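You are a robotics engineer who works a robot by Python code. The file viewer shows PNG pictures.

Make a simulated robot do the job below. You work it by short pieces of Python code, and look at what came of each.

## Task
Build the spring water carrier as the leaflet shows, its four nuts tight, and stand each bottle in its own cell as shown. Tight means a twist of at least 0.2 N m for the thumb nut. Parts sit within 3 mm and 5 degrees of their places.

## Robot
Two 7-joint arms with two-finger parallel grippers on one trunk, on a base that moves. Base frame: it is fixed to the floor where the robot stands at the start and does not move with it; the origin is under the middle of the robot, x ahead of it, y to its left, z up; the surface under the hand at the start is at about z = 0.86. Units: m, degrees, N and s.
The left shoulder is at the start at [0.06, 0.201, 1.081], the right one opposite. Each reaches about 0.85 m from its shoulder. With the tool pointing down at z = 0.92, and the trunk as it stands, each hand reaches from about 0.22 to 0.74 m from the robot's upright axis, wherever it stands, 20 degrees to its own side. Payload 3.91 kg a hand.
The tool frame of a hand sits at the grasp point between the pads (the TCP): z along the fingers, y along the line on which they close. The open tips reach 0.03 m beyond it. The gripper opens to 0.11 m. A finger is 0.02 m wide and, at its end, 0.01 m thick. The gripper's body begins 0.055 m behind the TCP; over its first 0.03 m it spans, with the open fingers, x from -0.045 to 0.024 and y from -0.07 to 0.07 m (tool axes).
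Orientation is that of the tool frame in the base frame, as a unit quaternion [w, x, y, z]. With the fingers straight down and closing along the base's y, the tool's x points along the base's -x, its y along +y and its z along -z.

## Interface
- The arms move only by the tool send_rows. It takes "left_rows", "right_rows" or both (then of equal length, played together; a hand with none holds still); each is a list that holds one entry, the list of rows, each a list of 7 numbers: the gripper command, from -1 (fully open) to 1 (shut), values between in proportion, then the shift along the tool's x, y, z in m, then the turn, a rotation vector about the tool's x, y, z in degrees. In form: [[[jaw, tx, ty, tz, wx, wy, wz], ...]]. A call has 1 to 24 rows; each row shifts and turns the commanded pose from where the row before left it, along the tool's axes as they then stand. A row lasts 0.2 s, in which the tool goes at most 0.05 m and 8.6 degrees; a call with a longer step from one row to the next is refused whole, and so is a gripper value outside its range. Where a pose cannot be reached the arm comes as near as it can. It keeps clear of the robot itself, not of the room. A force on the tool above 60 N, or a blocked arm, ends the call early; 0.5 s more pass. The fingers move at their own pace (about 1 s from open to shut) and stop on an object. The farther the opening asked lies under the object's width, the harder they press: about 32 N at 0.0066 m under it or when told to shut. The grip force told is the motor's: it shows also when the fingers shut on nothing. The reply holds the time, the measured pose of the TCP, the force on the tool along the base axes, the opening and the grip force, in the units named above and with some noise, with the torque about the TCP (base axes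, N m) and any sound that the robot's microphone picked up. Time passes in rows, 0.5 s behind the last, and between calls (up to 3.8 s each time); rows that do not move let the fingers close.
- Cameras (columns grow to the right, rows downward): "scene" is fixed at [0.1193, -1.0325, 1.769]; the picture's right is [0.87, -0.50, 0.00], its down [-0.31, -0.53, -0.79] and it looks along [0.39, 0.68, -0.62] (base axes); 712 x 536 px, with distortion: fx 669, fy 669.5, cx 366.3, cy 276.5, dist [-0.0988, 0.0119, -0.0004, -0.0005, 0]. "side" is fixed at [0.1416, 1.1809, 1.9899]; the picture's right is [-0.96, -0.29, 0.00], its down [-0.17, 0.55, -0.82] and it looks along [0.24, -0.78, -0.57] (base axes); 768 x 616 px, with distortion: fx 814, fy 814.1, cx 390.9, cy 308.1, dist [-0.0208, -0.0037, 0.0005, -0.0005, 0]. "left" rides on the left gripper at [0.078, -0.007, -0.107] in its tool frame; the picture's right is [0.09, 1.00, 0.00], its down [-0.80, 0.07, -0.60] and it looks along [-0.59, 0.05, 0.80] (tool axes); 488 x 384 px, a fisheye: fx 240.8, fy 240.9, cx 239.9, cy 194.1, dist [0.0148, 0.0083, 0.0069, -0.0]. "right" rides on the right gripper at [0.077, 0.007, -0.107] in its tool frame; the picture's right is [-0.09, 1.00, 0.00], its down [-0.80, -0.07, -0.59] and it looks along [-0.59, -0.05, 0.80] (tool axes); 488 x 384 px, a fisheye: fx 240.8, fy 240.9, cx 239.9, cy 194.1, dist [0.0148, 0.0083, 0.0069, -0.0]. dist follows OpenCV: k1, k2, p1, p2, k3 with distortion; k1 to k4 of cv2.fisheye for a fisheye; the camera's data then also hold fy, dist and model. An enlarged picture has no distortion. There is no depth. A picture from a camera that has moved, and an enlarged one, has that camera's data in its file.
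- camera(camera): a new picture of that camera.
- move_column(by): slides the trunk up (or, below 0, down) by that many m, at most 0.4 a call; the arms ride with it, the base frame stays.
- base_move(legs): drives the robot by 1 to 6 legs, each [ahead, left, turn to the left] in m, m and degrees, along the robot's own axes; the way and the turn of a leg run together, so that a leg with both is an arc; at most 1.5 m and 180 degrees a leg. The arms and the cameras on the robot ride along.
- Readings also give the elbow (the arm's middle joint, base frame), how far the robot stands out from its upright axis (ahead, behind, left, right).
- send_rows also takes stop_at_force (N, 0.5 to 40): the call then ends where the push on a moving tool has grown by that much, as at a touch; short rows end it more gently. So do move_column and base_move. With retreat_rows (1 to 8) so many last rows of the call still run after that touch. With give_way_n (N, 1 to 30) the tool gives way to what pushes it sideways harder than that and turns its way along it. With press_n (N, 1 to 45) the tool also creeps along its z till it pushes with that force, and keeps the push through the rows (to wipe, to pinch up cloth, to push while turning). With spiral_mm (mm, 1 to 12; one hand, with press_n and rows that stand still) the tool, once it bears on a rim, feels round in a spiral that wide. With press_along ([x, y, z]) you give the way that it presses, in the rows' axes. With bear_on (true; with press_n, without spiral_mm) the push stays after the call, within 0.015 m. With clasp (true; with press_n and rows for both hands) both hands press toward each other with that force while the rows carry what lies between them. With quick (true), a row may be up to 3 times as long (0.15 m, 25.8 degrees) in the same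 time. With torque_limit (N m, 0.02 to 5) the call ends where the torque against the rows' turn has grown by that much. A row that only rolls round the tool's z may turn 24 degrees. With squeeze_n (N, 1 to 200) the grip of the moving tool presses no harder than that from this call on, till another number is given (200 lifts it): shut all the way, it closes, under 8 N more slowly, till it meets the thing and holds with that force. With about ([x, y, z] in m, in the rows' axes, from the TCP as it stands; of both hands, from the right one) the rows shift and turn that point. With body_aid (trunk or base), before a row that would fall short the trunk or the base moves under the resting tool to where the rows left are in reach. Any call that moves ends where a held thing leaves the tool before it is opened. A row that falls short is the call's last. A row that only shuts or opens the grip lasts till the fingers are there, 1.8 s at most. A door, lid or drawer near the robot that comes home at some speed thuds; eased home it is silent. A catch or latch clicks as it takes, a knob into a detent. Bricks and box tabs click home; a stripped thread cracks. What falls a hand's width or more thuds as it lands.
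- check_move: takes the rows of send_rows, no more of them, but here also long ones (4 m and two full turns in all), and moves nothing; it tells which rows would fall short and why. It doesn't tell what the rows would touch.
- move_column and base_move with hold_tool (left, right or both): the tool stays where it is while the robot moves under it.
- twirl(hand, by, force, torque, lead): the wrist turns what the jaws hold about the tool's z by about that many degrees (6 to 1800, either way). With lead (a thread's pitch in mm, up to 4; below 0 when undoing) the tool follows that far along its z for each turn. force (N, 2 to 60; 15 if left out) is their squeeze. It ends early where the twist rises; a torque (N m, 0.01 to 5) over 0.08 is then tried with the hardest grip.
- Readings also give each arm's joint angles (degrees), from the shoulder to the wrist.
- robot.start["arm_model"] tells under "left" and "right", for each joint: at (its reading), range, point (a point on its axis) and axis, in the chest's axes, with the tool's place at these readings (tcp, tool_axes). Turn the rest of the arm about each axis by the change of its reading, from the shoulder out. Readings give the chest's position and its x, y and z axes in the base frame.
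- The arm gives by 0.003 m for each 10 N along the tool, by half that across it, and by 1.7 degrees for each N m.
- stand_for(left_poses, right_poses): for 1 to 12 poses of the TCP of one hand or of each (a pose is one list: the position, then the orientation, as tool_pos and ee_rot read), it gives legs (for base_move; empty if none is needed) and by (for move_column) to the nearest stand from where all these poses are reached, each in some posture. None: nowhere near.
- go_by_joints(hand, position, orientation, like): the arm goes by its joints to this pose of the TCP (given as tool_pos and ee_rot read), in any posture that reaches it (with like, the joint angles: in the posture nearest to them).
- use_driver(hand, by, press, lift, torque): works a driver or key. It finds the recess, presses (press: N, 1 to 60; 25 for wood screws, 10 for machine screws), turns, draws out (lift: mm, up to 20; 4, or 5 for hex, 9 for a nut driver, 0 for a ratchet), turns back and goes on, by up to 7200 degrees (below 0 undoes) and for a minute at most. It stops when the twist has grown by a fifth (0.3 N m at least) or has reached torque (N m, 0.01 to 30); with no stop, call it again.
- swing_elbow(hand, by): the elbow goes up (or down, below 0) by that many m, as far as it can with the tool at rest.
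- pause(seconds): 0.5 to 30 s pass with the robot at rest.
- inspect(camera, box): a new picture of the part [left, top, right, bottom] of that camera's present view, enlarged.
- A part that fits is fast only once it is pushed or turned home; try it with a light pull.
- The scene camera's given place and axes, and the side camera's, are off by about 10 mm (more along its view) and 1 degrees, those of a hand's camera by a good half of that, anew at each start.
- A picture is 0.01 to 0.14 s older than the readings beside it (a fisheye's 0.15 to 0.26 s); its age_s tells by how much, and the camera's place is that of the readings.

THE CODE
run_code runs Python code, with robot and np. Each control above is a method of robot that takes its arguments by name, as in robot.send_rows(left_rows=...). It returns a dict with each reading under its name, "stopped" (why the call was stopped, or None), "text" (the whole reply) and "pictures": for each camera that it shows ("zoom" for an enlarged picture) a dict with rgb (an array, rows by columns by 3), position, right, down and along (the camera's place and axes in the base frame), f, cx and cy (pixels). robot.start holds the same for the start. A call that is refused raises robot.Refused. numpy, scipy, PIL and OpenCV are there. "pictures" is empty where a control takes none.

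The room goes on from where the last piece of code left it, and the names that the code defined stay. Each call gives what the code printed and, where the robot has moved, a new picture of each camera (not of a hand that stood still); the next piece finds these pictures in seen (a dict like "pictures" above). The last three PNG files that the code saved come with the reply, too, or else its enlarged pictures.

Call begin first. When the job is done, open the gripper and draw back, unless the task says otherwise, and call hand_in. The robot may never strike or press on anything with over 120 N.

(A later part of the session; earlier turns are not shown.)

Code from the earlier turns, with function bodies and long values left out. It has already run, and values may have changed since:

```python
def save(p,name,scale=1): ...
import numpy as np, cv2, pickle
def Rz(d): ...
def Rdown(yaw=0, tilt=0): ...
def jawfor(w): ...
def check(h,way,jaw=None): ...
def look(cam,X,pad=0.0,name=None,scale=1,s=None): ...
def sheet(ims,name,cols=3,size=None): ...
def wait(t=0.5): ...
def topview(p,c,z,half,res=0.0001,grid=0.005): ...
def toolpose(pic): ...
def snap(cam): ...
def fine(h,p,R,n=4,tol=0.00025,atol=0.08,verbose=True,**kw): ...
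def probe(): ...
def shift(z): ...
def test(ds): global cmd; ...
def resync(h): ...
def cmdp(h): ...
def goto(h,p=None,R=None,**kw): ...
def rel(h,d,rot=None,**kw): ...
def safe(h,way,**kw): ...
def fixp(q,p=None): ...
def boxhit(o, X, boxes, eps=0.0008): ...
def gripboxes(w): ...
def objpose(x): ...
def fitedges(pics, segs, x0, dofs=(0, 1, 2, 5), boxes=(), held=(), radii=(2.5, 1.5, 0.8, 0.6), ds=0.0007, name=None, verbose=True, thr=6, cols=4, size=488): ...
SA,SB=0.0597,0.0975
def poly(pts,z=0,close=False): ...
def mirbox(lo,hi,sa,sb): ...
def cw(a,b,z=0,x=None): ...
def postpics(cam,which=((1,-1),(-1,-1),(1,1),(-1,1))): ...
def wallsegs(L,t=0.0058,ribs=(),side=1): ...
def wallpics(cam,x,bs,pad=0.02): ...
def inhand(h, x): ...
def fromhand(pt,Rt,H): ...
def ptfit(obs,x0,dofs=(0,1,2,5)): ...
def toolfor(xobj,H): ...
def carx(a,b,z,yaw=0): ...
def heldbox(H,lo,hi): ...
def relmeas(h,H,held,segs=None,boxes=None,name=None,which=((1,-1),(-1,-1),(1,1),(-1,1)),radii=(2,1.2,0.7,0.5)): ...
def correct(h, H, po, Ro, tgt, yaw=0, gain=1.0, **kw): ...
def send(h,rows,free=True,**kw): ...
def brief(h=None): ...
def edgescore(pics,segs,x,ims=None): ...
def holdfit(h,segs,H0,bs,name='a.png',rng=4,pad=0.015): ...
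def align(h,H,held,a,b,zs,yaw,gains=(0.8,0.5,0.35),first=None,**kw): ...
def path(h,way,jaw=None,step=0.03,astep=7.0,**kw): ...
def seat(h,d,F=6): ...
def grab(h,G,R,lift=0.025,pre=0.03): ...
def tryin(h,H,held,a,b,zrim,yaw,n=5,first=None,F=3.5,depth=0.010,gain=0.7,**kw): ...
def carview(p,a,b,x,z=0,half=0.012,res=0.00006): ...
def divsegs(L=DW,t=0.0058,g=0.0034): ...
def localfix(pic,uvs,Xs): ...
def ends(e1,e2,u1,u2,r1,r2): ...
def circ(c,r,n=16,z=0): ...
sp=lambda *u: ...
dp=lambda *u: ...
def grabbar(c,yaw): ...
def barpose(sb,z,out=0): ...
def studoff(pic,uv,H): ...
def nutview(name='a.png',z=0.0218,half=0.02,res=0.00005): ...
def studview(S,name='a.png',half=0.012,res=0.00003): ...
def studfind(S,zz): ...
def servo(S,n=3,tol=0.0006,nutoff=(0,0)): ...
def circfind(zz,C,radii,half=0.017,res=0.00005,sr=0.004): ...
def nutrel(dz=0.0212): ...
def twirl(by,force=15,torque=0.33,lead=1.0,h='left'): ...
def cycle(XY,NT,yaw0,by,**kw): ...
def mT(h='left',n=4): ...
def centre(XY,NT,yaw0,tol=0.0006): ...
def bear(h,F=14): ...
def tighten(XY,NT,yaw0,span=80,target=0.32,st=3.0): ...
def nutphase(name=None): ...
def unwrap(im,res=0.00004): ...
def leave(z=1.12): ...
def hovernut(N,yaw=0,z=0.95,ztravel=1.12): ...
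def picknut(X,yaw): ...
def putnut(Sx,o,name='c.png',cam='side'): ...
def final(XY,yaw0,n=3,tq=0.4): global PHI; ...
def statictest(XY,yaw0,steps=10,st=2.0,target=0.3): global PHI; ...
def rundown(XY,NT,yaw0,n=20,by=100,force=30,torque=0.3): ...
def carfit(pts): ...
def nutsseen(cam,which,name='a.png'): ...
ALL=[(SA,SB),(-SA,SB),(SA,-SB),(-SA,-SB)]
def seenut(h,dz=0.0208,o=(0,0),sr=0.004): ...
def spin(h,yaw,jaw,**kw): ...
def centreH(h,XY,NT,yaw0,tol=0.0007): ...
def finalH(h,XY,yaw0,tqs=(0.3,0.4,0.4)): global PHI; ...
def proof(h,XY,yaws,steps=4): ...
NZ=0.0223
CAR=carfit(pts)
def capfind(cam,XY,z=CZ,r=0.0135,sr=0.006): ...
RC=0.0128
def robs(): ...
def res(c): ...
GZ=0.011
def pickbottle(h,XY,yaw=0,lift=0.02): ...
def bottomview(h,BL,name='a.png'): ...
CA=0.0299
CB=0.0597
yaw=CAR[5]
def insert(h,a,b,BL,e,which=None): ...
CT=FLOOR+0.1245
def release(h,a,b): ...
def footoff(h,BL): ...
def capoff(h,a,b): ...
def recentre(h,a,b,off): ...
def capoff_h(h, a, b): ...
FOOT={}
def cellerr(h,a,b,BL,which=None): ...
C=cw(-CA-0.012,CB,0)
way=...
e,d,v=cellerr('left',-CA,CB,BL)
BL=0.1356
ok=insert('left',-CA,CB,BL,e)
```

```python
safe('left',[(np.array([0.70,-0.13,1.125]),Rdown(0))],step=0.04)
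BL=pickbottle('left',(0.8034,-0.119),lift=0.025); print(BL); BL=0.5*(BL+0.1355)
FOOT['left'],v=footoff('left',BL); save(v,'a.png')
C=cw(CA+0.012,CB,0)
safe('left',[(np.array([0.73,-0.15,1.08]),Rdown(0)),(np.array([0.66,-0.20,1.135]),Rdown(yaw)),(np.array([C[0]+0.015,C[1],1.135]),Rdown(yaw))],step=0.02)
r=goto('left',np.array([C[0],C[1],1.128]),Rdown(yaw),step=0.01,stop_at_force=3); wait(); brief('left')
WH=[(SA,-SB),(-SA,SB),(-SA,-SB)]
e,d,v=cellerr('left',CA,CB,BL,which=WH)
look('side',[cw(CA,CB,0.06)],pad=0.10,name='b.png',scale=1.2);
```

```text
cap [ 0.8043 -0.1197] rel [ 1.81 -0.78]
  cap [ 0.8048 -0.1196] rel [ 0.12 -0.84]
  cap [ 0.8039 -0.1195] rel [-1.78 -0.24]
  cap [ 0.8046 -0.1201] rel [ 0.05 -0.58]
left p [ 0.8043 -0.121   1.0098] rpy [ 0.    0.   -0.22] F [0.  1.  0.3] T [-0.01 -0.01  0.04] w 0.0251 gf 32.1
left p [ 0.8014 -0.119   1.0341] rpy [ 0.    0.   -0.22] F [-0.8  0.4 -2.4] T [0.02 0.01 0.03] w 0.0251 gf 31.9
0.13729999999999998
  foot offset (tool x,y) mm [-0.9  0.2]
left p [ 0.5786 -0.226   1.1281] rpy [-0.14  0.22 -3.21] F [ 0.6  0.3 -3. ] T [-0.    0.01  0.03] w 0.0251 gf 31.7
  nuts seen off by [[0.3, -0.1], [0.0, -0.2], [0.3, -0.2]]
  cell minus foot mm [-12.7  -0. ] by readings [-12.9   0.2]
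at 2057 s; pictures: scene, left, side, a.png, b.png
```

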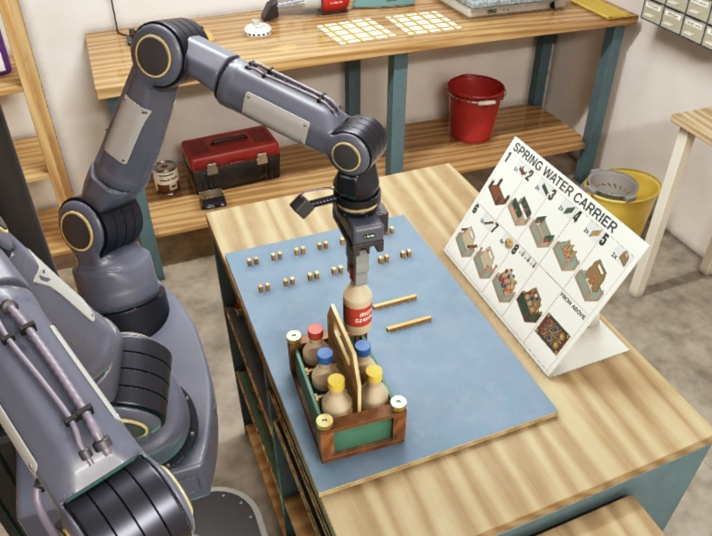

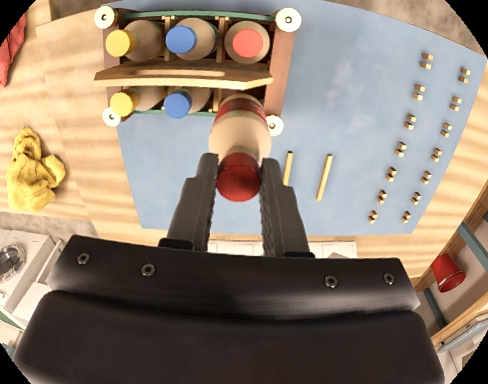

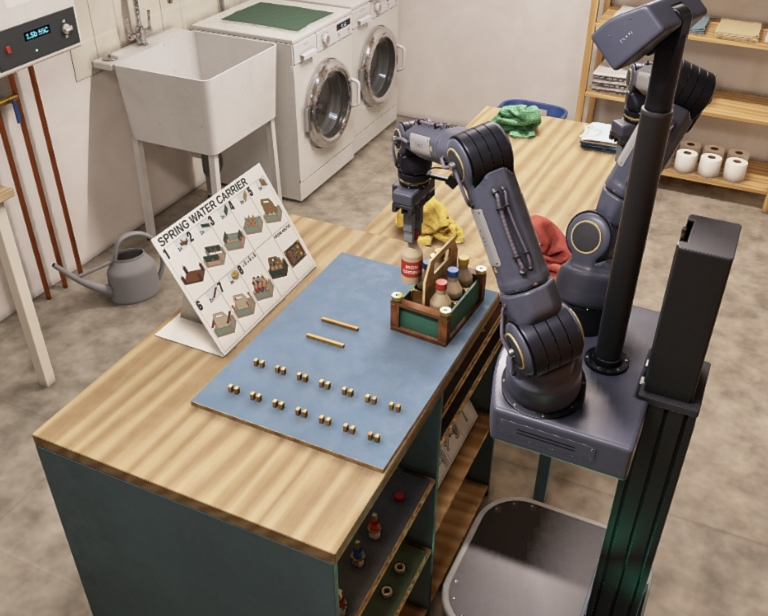

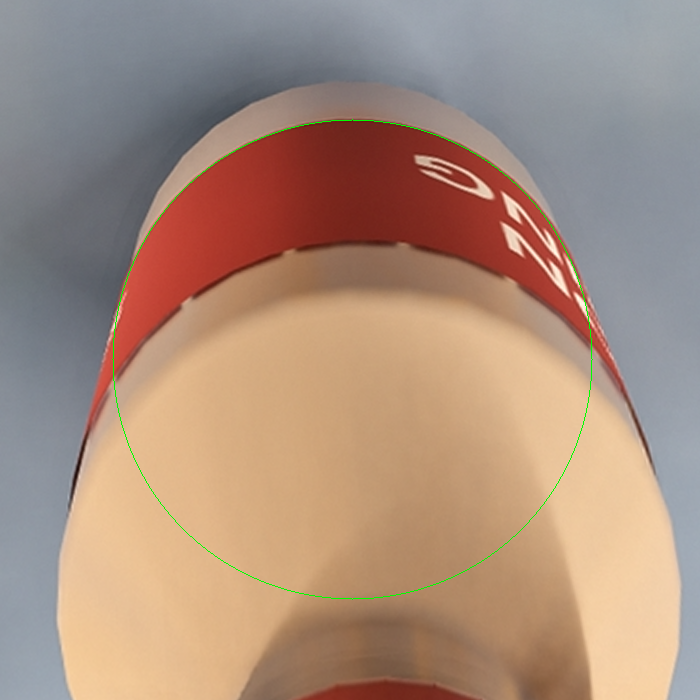

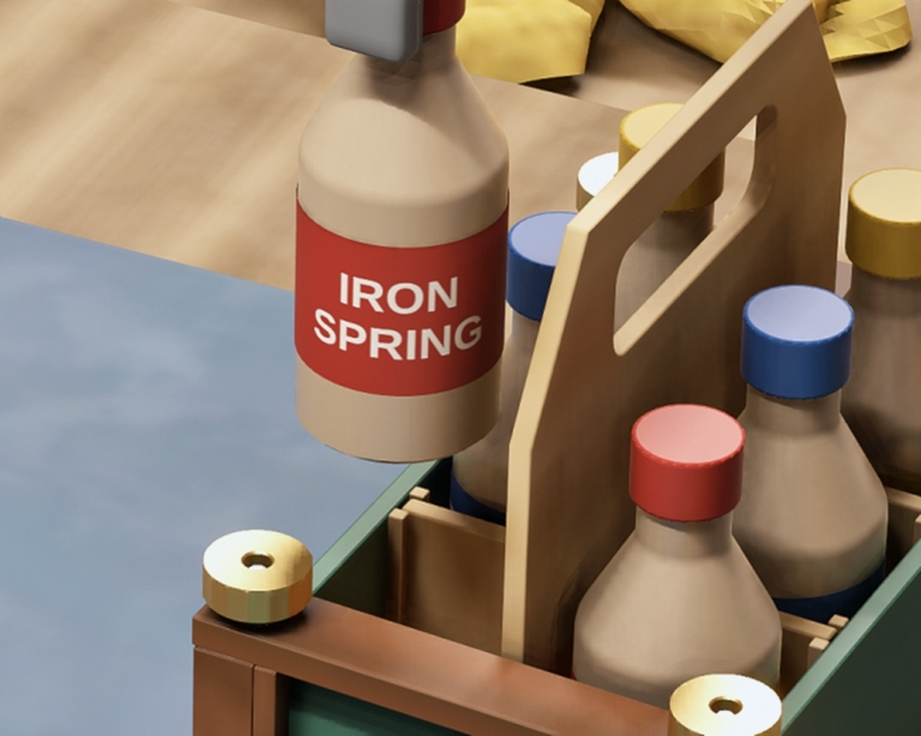

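```python
ok=insert('left',CA,CB,BL,e,which=[(-SA,SB),(-SA,-SB)]); print(ok)
def survey(name):
    pts=nutsseen('left',ALL,None); global CAR
    C2=carfit(pts); ims=[]
    for a in (CA,-CA):
        for b in (CB,0,-CB):
            X,im,zz=capfind('left',cw(a,b,0,C2)[:2],z=CT,r=RC); ims.append(im)
            print((round(a*1000),round(b*1000)),'cap off mm',((X[:2]-cw(a,b,0,C2)[:2])*1000).round(1))
    sheet(ims,name,3,400); return C2
if ok:
    send('left',[[jawfor(0.030),0,0,0,0,0,0]]); send('left',[[jawfor(0.042),0,0,0,0,0,0]]); wait()
    r=rel('left',(0,0,0.04),step=0.008,stop_at_force=3); print(r['stopped'])
    if not r['stopped']:
        rel('left',(0,0,1.14-cmdp('left')[0][2]),step=0.03)
        c=cw(0,0,0); safe('left',[(np.array([c[0]+0.078,c[1]+0.003,1.17]),Rdown(yaw,))],jaw=-1,step=0.03); wait()
        C2=survey('a.png')
        zz=look('left',[cw(a,b,0.02) for a,b in ALL],pad=0.02); im=topview(zz,cw(0,0,0),0.9666,0.125,res=0.00025,grid=0); save(im,'b.png')
```

```text
nuts seen off by [[-0.4, -0.4], [-0.1, -1.0]]
  cell minus foot mm [-1.3 -0.7] by readings [-1.1  0. ]
  nuts seen off by [[-0.5, -0.8], [0.0, -0.1]]
  cell minus foot mm [-0.3  0.1] by readings [-0.1  0.6]
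left p [ 0.5663 -0.2258  1.0306] rpy [-0.14  0.22 -3.21] F [-0.2  0.9 -2.2] T [ 0.01 -0.01 -0.01] w 0.0251 gf 31.7
  STOPPED stopped in row 8 (left hand): the force on the tool changed by as much as was asked; the c
left p [ 0.5666 -0.2257  1.0214] rpy [-0.25  0.2  -3.21] F [-0.8  0.1 -0.4] T [-0.03  0.01  0.01] w 0.0251 gf 31.9
  foot over floor mm -0.3 stopped True
True
None
car [ 0.5322 -0.2842] -3.13 res [[0.2, 0.3], [-0.1, 0.3], [0.2, -0.3], [-0.2, -0.3]]
(30, 60) cap off mm [ 1.8 -0.2]
(30, 0) cap off mm [ 2.5 -2. ]
(30, -60) cap off mm [ 1.6 -0.3]
(-30, 60) cap off mm [ 0.  -0.6]
(-30, 0) cap off mm [0.  0.5]
(-30, -60) cap off mm [0.8 0.2]
at 2073 s; pictures: scene, left, side, a.png, b.png
```

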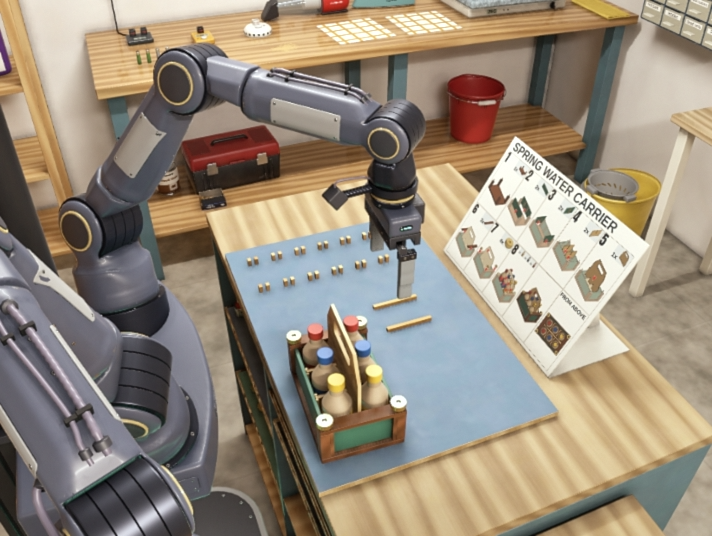

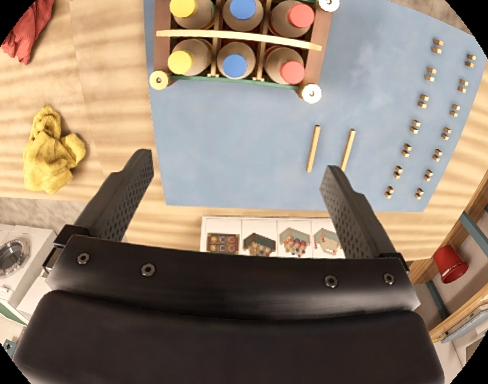

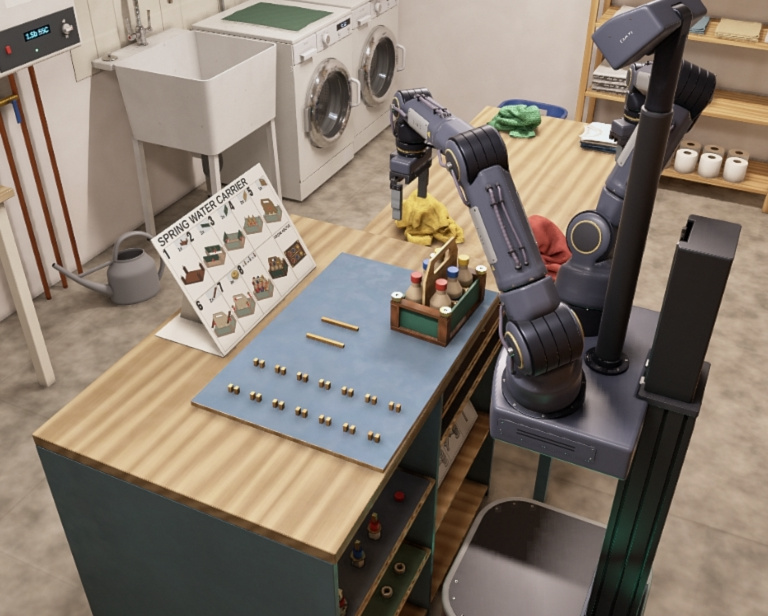

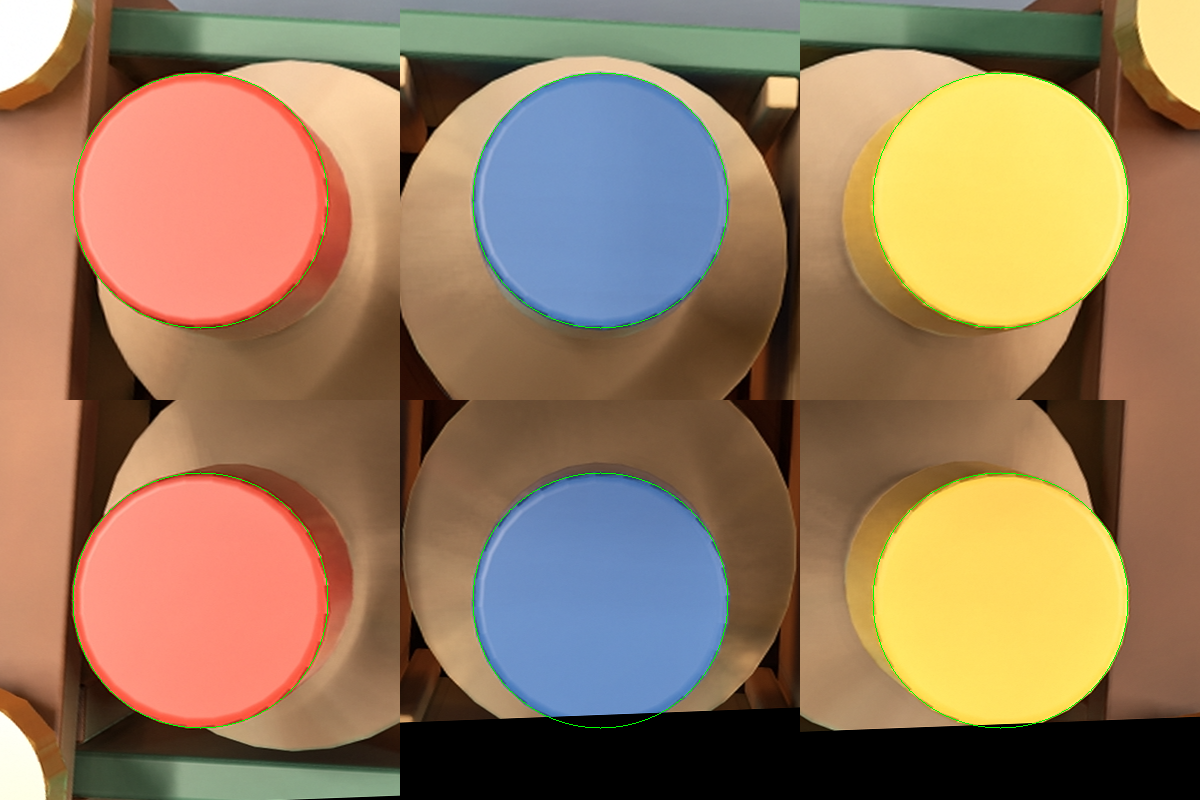

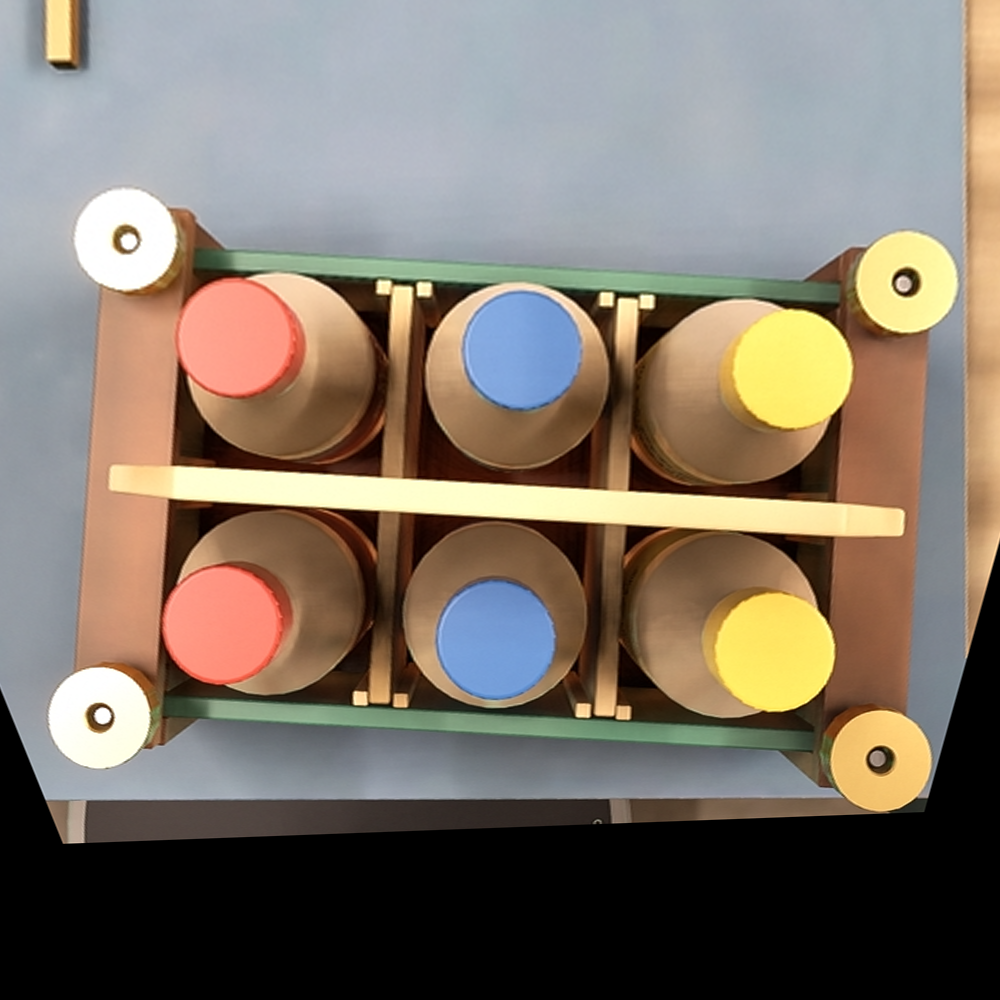

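```python
src=np.float32([(447,192),(356,314),(604,361),(507,487)]); dst=np.float32([(SA,SB),(-SA,SB),(SA,-SB),(-SA,-SB)])*1000
H=cv2.getPerspectiveTransform(src,dst)
print(cv2.perspectiveTransform(np.float32([[(453,255),(407,316),(500,306),(454,368),(548,359),(502,421)]]),H).round(1))
c=cw(0,0,0)
for y in (-90,90):
    R=Rdown(y+yaw); p=np.array([c[0],c[1],1.17])-R@np.array([0.07,-0.007,0])
    if y>0: safe('left',[(np.array([c[0]+0.07,c[1],1.17]),Rdown(0))],step=0.04)
    safe('left',[(p,R)],step=0.04); wait(); print(y); C2=survey('a.png' if y<0 else 'b.png')
```

```text
[[[ 29.5  59.5]
  [-30.   59.6]
  [ 29.7  -0.1]
  [-29.4  -0.8]
  [ 29.5 -59.8]
  [-28.8 -60.7]]]
-90
Traceback (most recent call last):
  File "code151", line 8, in <module>
    safe('left',[(p,R)],step=0.04); wait(); print(y); C2=survey('a.png' if y<0 else 'b.png')
                                                         ~~~~~~^^^^^^^^^^^^^^^^^^^^^^^^^^^^^
  File "code150", line 3, in survey
    pts=nutsseen('left',ALL,None); global CAR
  File "code125", line 10, in nutsseen
    C=cw(a,b,NZ); zz=look(cam,[C],pad=0.025); X=circfind(zz,C,[0.00388,0.0125],half=0.022,sr=0.007); pts.append(((a,b),X))
                     ~~~~^^^^^^^^^^^^^^^^^^^
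  File "code26", line 13, in zoom
    r=robot.inspect(camera=cam,box=[int(round(b)) for b in box]); p=fixp(W(r['pictures']['zoom'],cam))
Refused: -6 is not a number from 0 to 384
at 2077 s; pictures: scene, left, side
```

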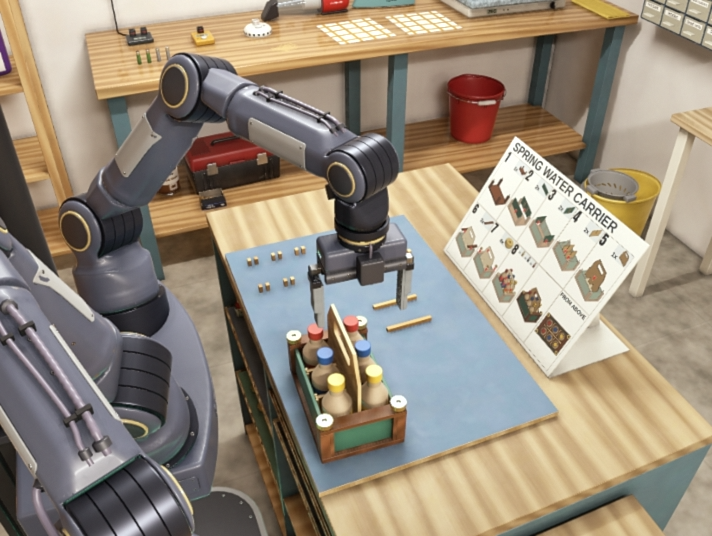

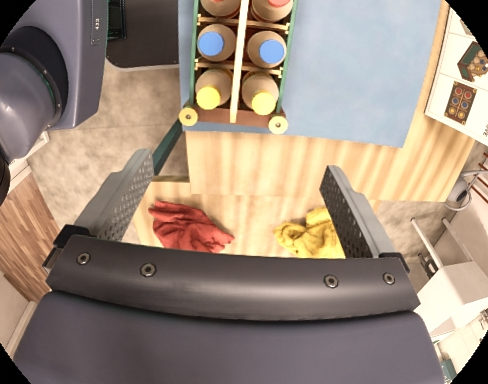

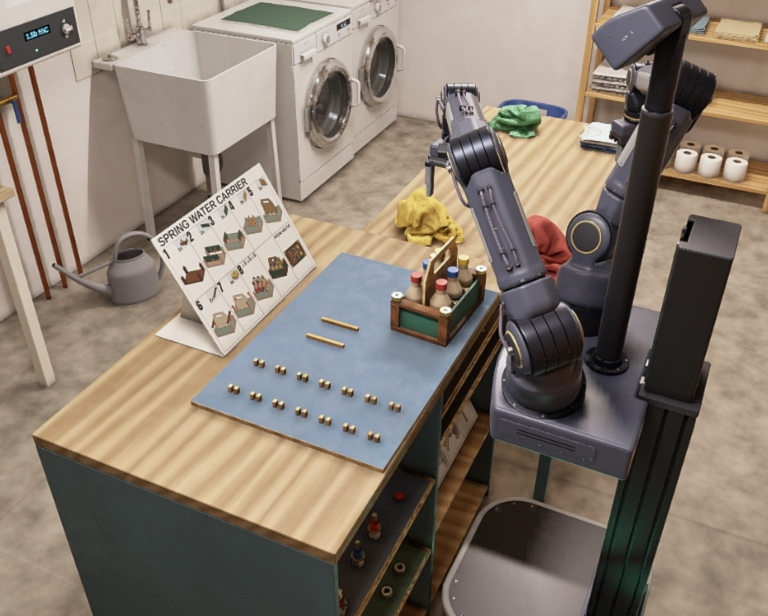

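```python
R=Rdown(-90+yaw); safe('left',[(np.array([c[0]+0.007,c[1]+0.0,1.17]),R)],step=0.04); wait(); C2=survey('a.png')
safe('left',[(np.array([c[0],c[1],1.17]),Rdown(0)),(np.array([c[0]-0.007,c[1],1.17]),Rdown(90+yaw))],step=0.04); wait(); C2=survey('b.png')
```

```text
car [ 0.531 -0.284] -3.15 res [[-0.1, -0.1], [0.1, -0.1], [-0.1, 0.1], [0.1, 0.1]]
(30, 60) cap off mm [1.6 0. ]
(30, 0) cap off mm [ 2.3 -1.5]
(30, -60) cap off mm [1.4 0.5]
(-30, 60) cap off mm [ 0.2 -0.4]
(-30, 0) cap off mm [0.2 0.9]
(-30, -60) cap off mm [0.9 1. ]
car [ 0.5323 -0.2846] -3.11 res [[-0.0, -0.0], [0.1, -0.1], [-0.0, 0.0], [-0.0, 0.0]]
(30, 60) cap off mm [ 1.6 -1. ]
(30, 0) cap off mm [ 2.2 -2.6]
(30, -60) cap off mm [ 1.4 -0.6]
(-30, 60) cap off mm [ 0.  -1.5]
(-30, 0) cap off mm [ 0.  -0.1]
(-30, -60) cap off mm [ 0.8 -0. ]
at 2085 s; pictures: scene, left, side, a.png, b.png
```

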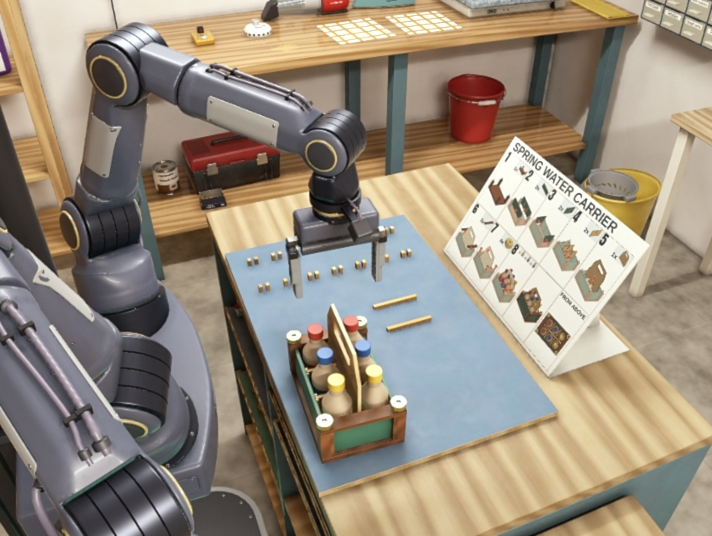

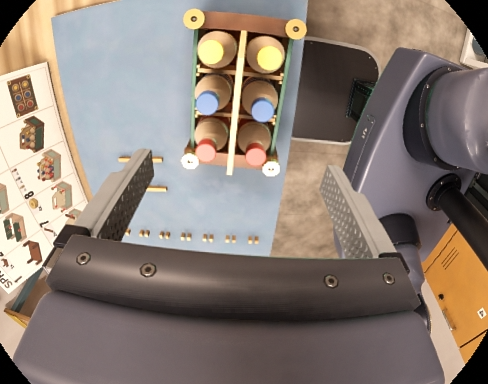

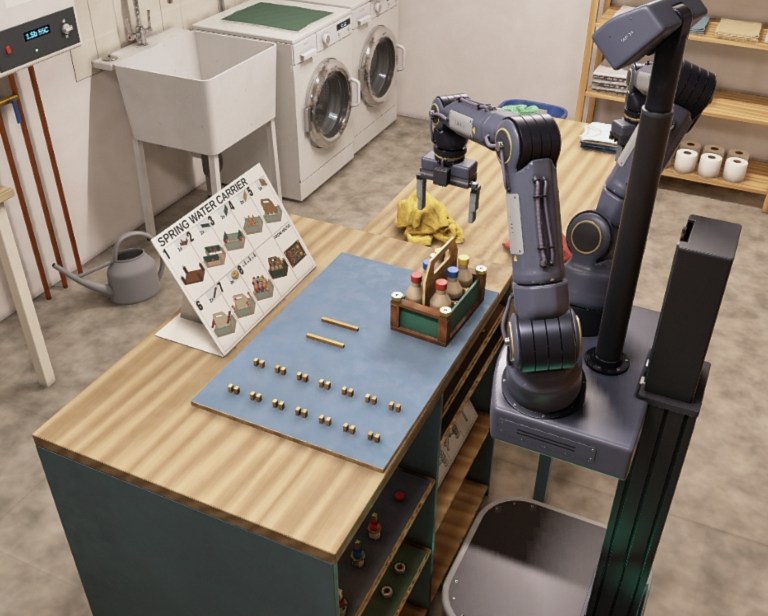

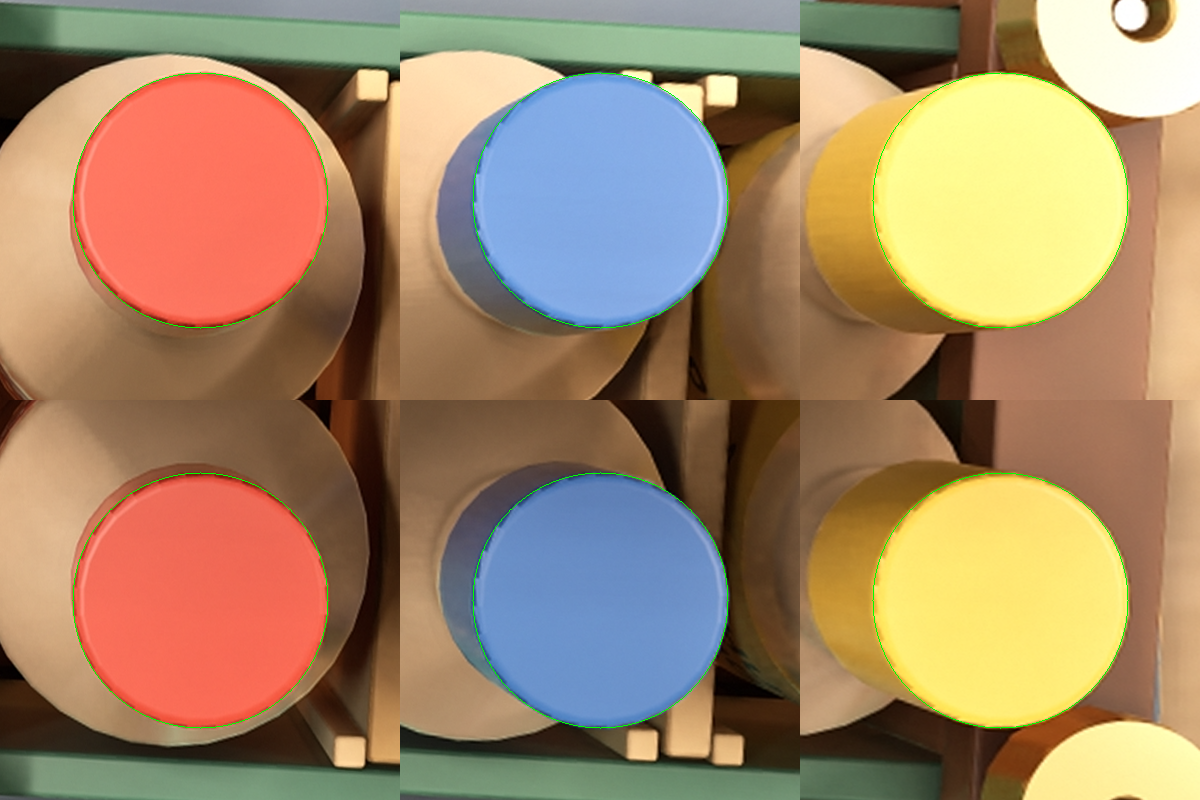

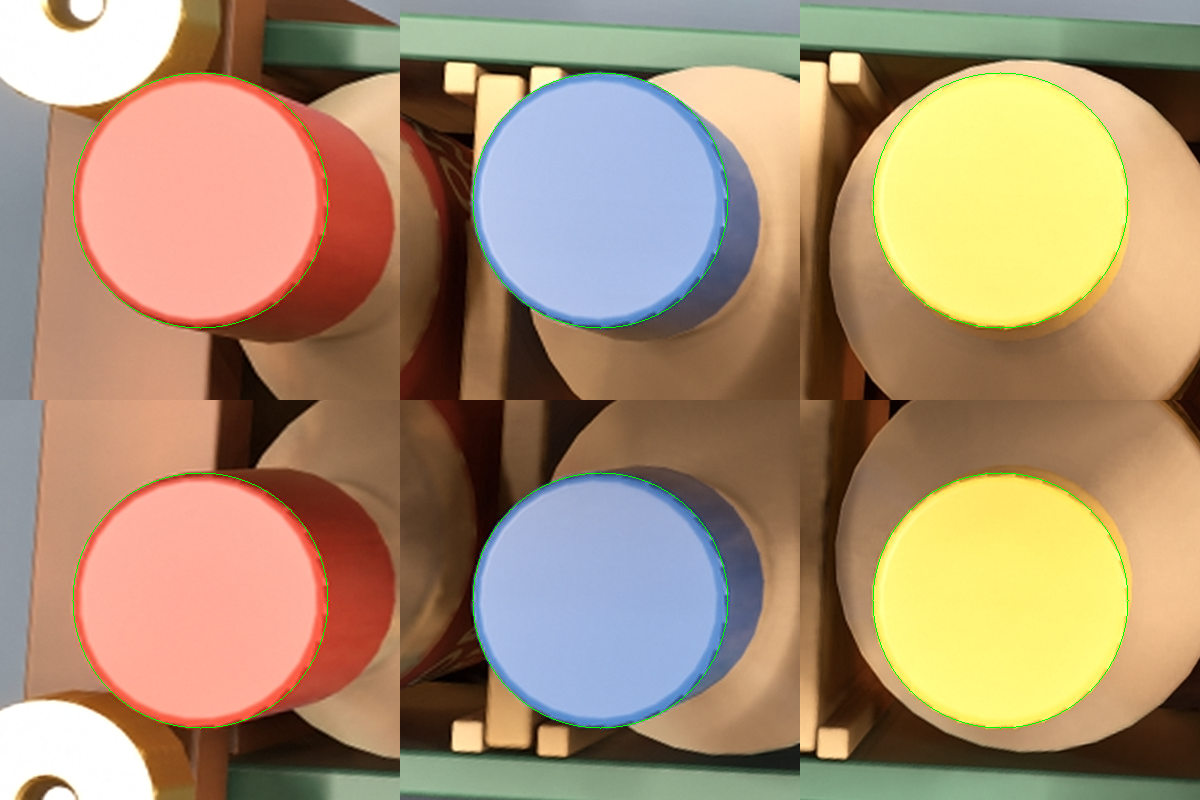

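```python
CT=1.008; CAR=np.array([0.5318,-0.2842,0.9443,0,0,-3.13])
NEAR=[(-SA,SB),(-SA,-SB)]
def toolincar(h):
    pts=nutsseen(h,NEAR,None); ds=[Y[:2]-cw(k[0],k[1],NZ)[:2] for k,Y in pts]; d=np.mean(ds,0)
    if np.abs(ds).max()>0.0035: raise Exception('odd nuts %s'%ds)
    p,R=toolpose(snap(h)); q=p+R@np.array([0,0,0.02])
    return (Rz(CAR[5]).T@np.array([*(q[:2]-d-CAR[:2]),0]))[:2]
def recentre2(h,a,b,off,aim=(-0.0002,0)):
    Rm=Rz(CAR[5])[:2,:2]; XY=cw(a,b,0)[:2]+off; offc=Rm.T@off
    safe(h,[(np.array([XY[0],XY[1],1.13]),Rdown(CAR[5])),(np.array([XY[0],XY[1],CT+0.055]),Rdown(CAR[5]))],jaw=jawfor(0.040),step=0.03)
    r=rel(h,(0,0,CT+GZ-cmdp(h)[0][2]),step=0.008,stop_at_force=3); wait()
    if r['stopped']: raise Exception('touch')
    for i in range(3):
        t=toolincar(h); e=np.array([a,b])+offc-t; print('  cap minus tool',(e*1000).round(2))
        if np.linalg.norm(e)<0.0008 or i==2: break
        w=Rm@e*0.8; rel(h,(w[0],w[1],0),free=False); wait()
    xin=e[0]
    send(h,[[jawfor(0.031),0,0,0,0,0,0]]); send(h,[[1,0,0,0,0,0,0]],squeeze_n=200); wait()
    t=toolincar(h); xin=a+offc[0]-t[0]
    rel(h,(0,0,0.004),step=0.002,stop_at_force=8,free=False); wait(); brief(h)
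    for i in range(4):
        t=toolincar(h); e=np.array([a+aim[0]*np.sign(a)-xin,b+aim[1]])-t; print('  to go',(e*1000).round(2))
        if np.linalg.norm(e)<0.0007 or i==3: break
        w=Rm@e*0.85; rel(h,(w[0],w[1],0),free=False,stop_at_force=4); wait()
    r=rel(h,(0,0,-0.009),step=0.0015,stop_at_force=3,free=False); wait(); brief(h)
    t=toolincar(h); print('  down, off',((t+[xin,0]-[a,b])*1000).round(2))
    if not r['stopped']: raise Exception('no floor')
    send(h,[[jawfor(0.030),0,0,0,0,0,0]]); send(h,[[jawfor(0.040),0,0,0,0,0,0]]); wait()
    r=rel(h,(0,0,0.04),step=0.008,stop_at_force=3)
    if r['stopped']: raise Exception('touch on leaving')
    rel(h,(0,0,1.14-cmdp(h)[0][2]),step=0.03)
safe('left',[(np.array([c[0],c[1],1.17]),Rdown(0))],jaw=jawfor(0.04),step=0.04)
recentre2('left',CA,0,np.array([0.00225,-0.00205]))
safe('left',[(np.array([c[0]+0.06,c[1]+0.003,1.17]),Rdown(yaw))],jaw=-1,step=0.03); wait(); C2=survey('a.png')
```

```text
cap minus tool [-0.72 -0.37]
  cap minus tool [-0.59  0.12]
left p [ 0.5642 -0.2876  1.022 ] rpy [ 0.    0.   -3.21] F [ 0.4  0.1 -2.1] T [ 0.02  0.01 -0.01] w 0.0251 gf 32.0
  to go [-2.61  2.07]
  to go [-0.01 -0.29]
  STOPPED stopped in row 5 (left hand): the force on the tool changed by as much as was asked; the c
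left p [ 0.562  -0.2868  1.0188] rpy [ 0.    0.   -3.21] F [-0.7 -0.  -1.9] T [ 0.   -0.01  0.04] w 0.0251 gf 32.2
  down, off [-0.12 -0.49]
car [ 0.5319 -0.2838] -3.12 res [[0.0, 0.0], [-0.0, 0.1], [-0.0, -0.0], [-0.0, -0.1]]
(30, 60) cap off mm [2. 0.]
(30, 0) cap off mm [-0.2 -0.6]
(30, -60) cap off mm [ 1.7 -0.7]
(-30, 60) cap off mm [-0.  -0.4]
(-30, 0) cap off mm [-0.2  0.4]
(-30, -60) cap off mm [ 0.7 -0.2]
at 2107 s; pictures: scene, left, side, a.png
```

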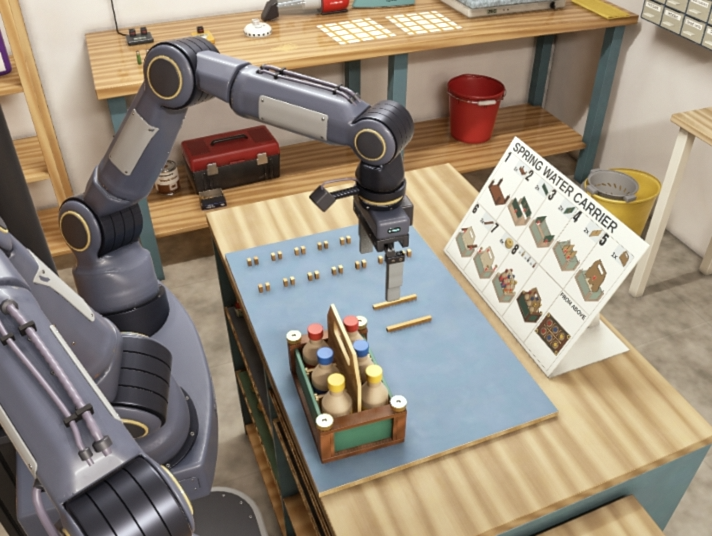

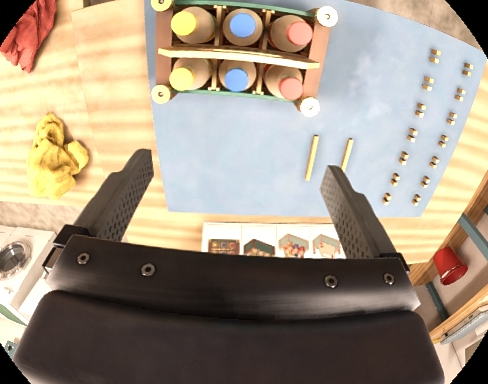

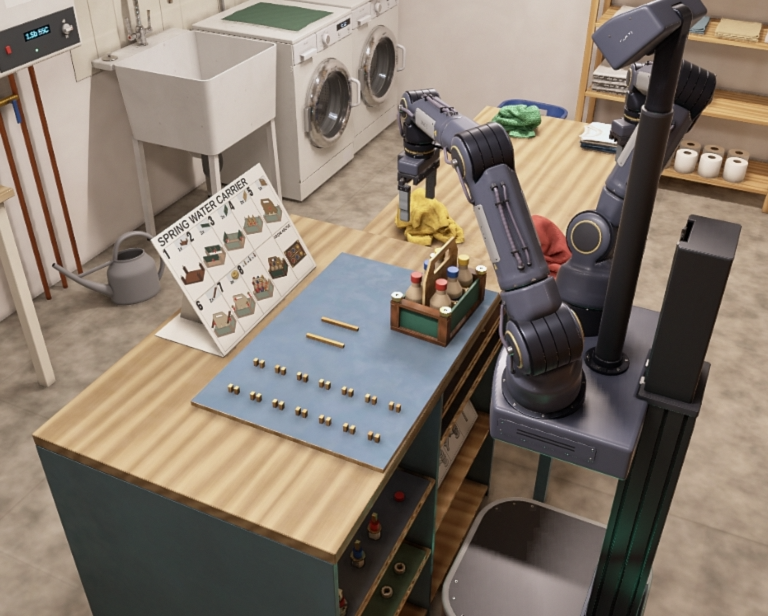

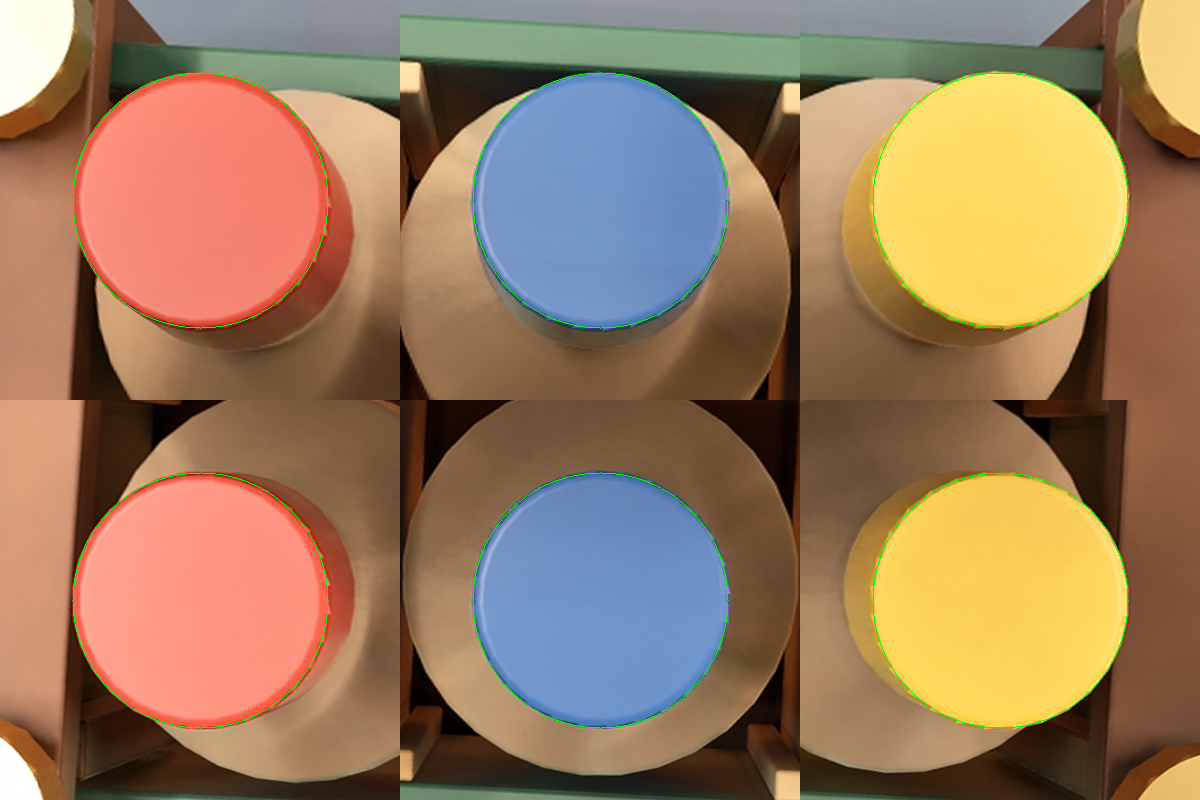

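```python
recentre2('left',CA,CB,np.array([0.0018,-0.0003]))
recentre2('left',CA,-CB,np.array([0.0015,-0.0003]))
safe('left',[(np.array([c[0]+0.06,c[1]+0.003,1.17]),Rdown(yaw))],jaw=-1,step=0.03); wait(); C2=survey('a.png')
zz=look('left',[cw(a,b,0.02) for a,b in ALL],pad=0.02); im=topview(zz,cw(0,0,0),0.9666,0.125,res=0.00025,grid=0); save(im,'b.png')
```

```text
cap minus tool [-0.03  1.3 ]
  cap minus tool [ 0.19 -0.01]
left p [ 0.5678 -0.2255  1.0209] rpy [-0.02  0.23 -3.09] F [-0.1 -0.  -1.7] T [ 0.   -0.03 -0.01] w 0.0252 gf 32.2
  to go [-2.58 -0.3 ]
  to go [-0.12  0.91]
  to go [-0.12  0.91]
  to go [ 0.13 -1.29]
  STOPPED stopped in row 6 (left hand): the force on the tool changed by as much as was asked; the c
left p [ 0.5662 -0.2244  1.018 ] rpy [-0.14  0.22 -3.09] F [-1.2 -0.6 -1.2] T [-0.05  0.03  0.  ] w 0.0252 gf 32.1
  down, off [0.23 0.9 ]
  cap minus tool [ 0.03 -0.35]
left p [ 0.5592 -0.3446  1.0221] rpy [ 0.11  0.01 -2.98] F [-0.3  0.1 -2.1] T [ 0.01  0.03 -0.03] w 0.0252 gf 32.5
  to go [-1.21 -1.05]
  to go [0.05 0.65]
  STOPPED stopped in row 2 (left hand): the force on the tool changed by as much as was asked; the c
left p [ 0.5582 -0.3472  1.0253] rpy [ 0.23  0.02 -2.98] F [-1.4  0.5 -1.7] T [ 0.03  0.05 -0.02] w 0.0255 gf 31.8
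  down, off [-0.13 -1.21]
car [ 0.5323 -0.2843] -3.01 res [[0.1, 0.2], [-0.1, 0.2], [0.1, -0.2], [-0.1, -0.2]]
(30, 60) cap off mm [0.7 1.5]
(30, 0) cap off mm [-0.2 -0.5]
(30, -60) cap off mm [ 0.7 -0.3]
(-30, 60) cap off mm [-0.1 -0.1]
(-30, 0) cap off mm [-0.2  0.5]
(-30, -60) cap off mm [ 0.5 -0.2]
at 2144 s; pictures: scene, side, a.png, b.png
```

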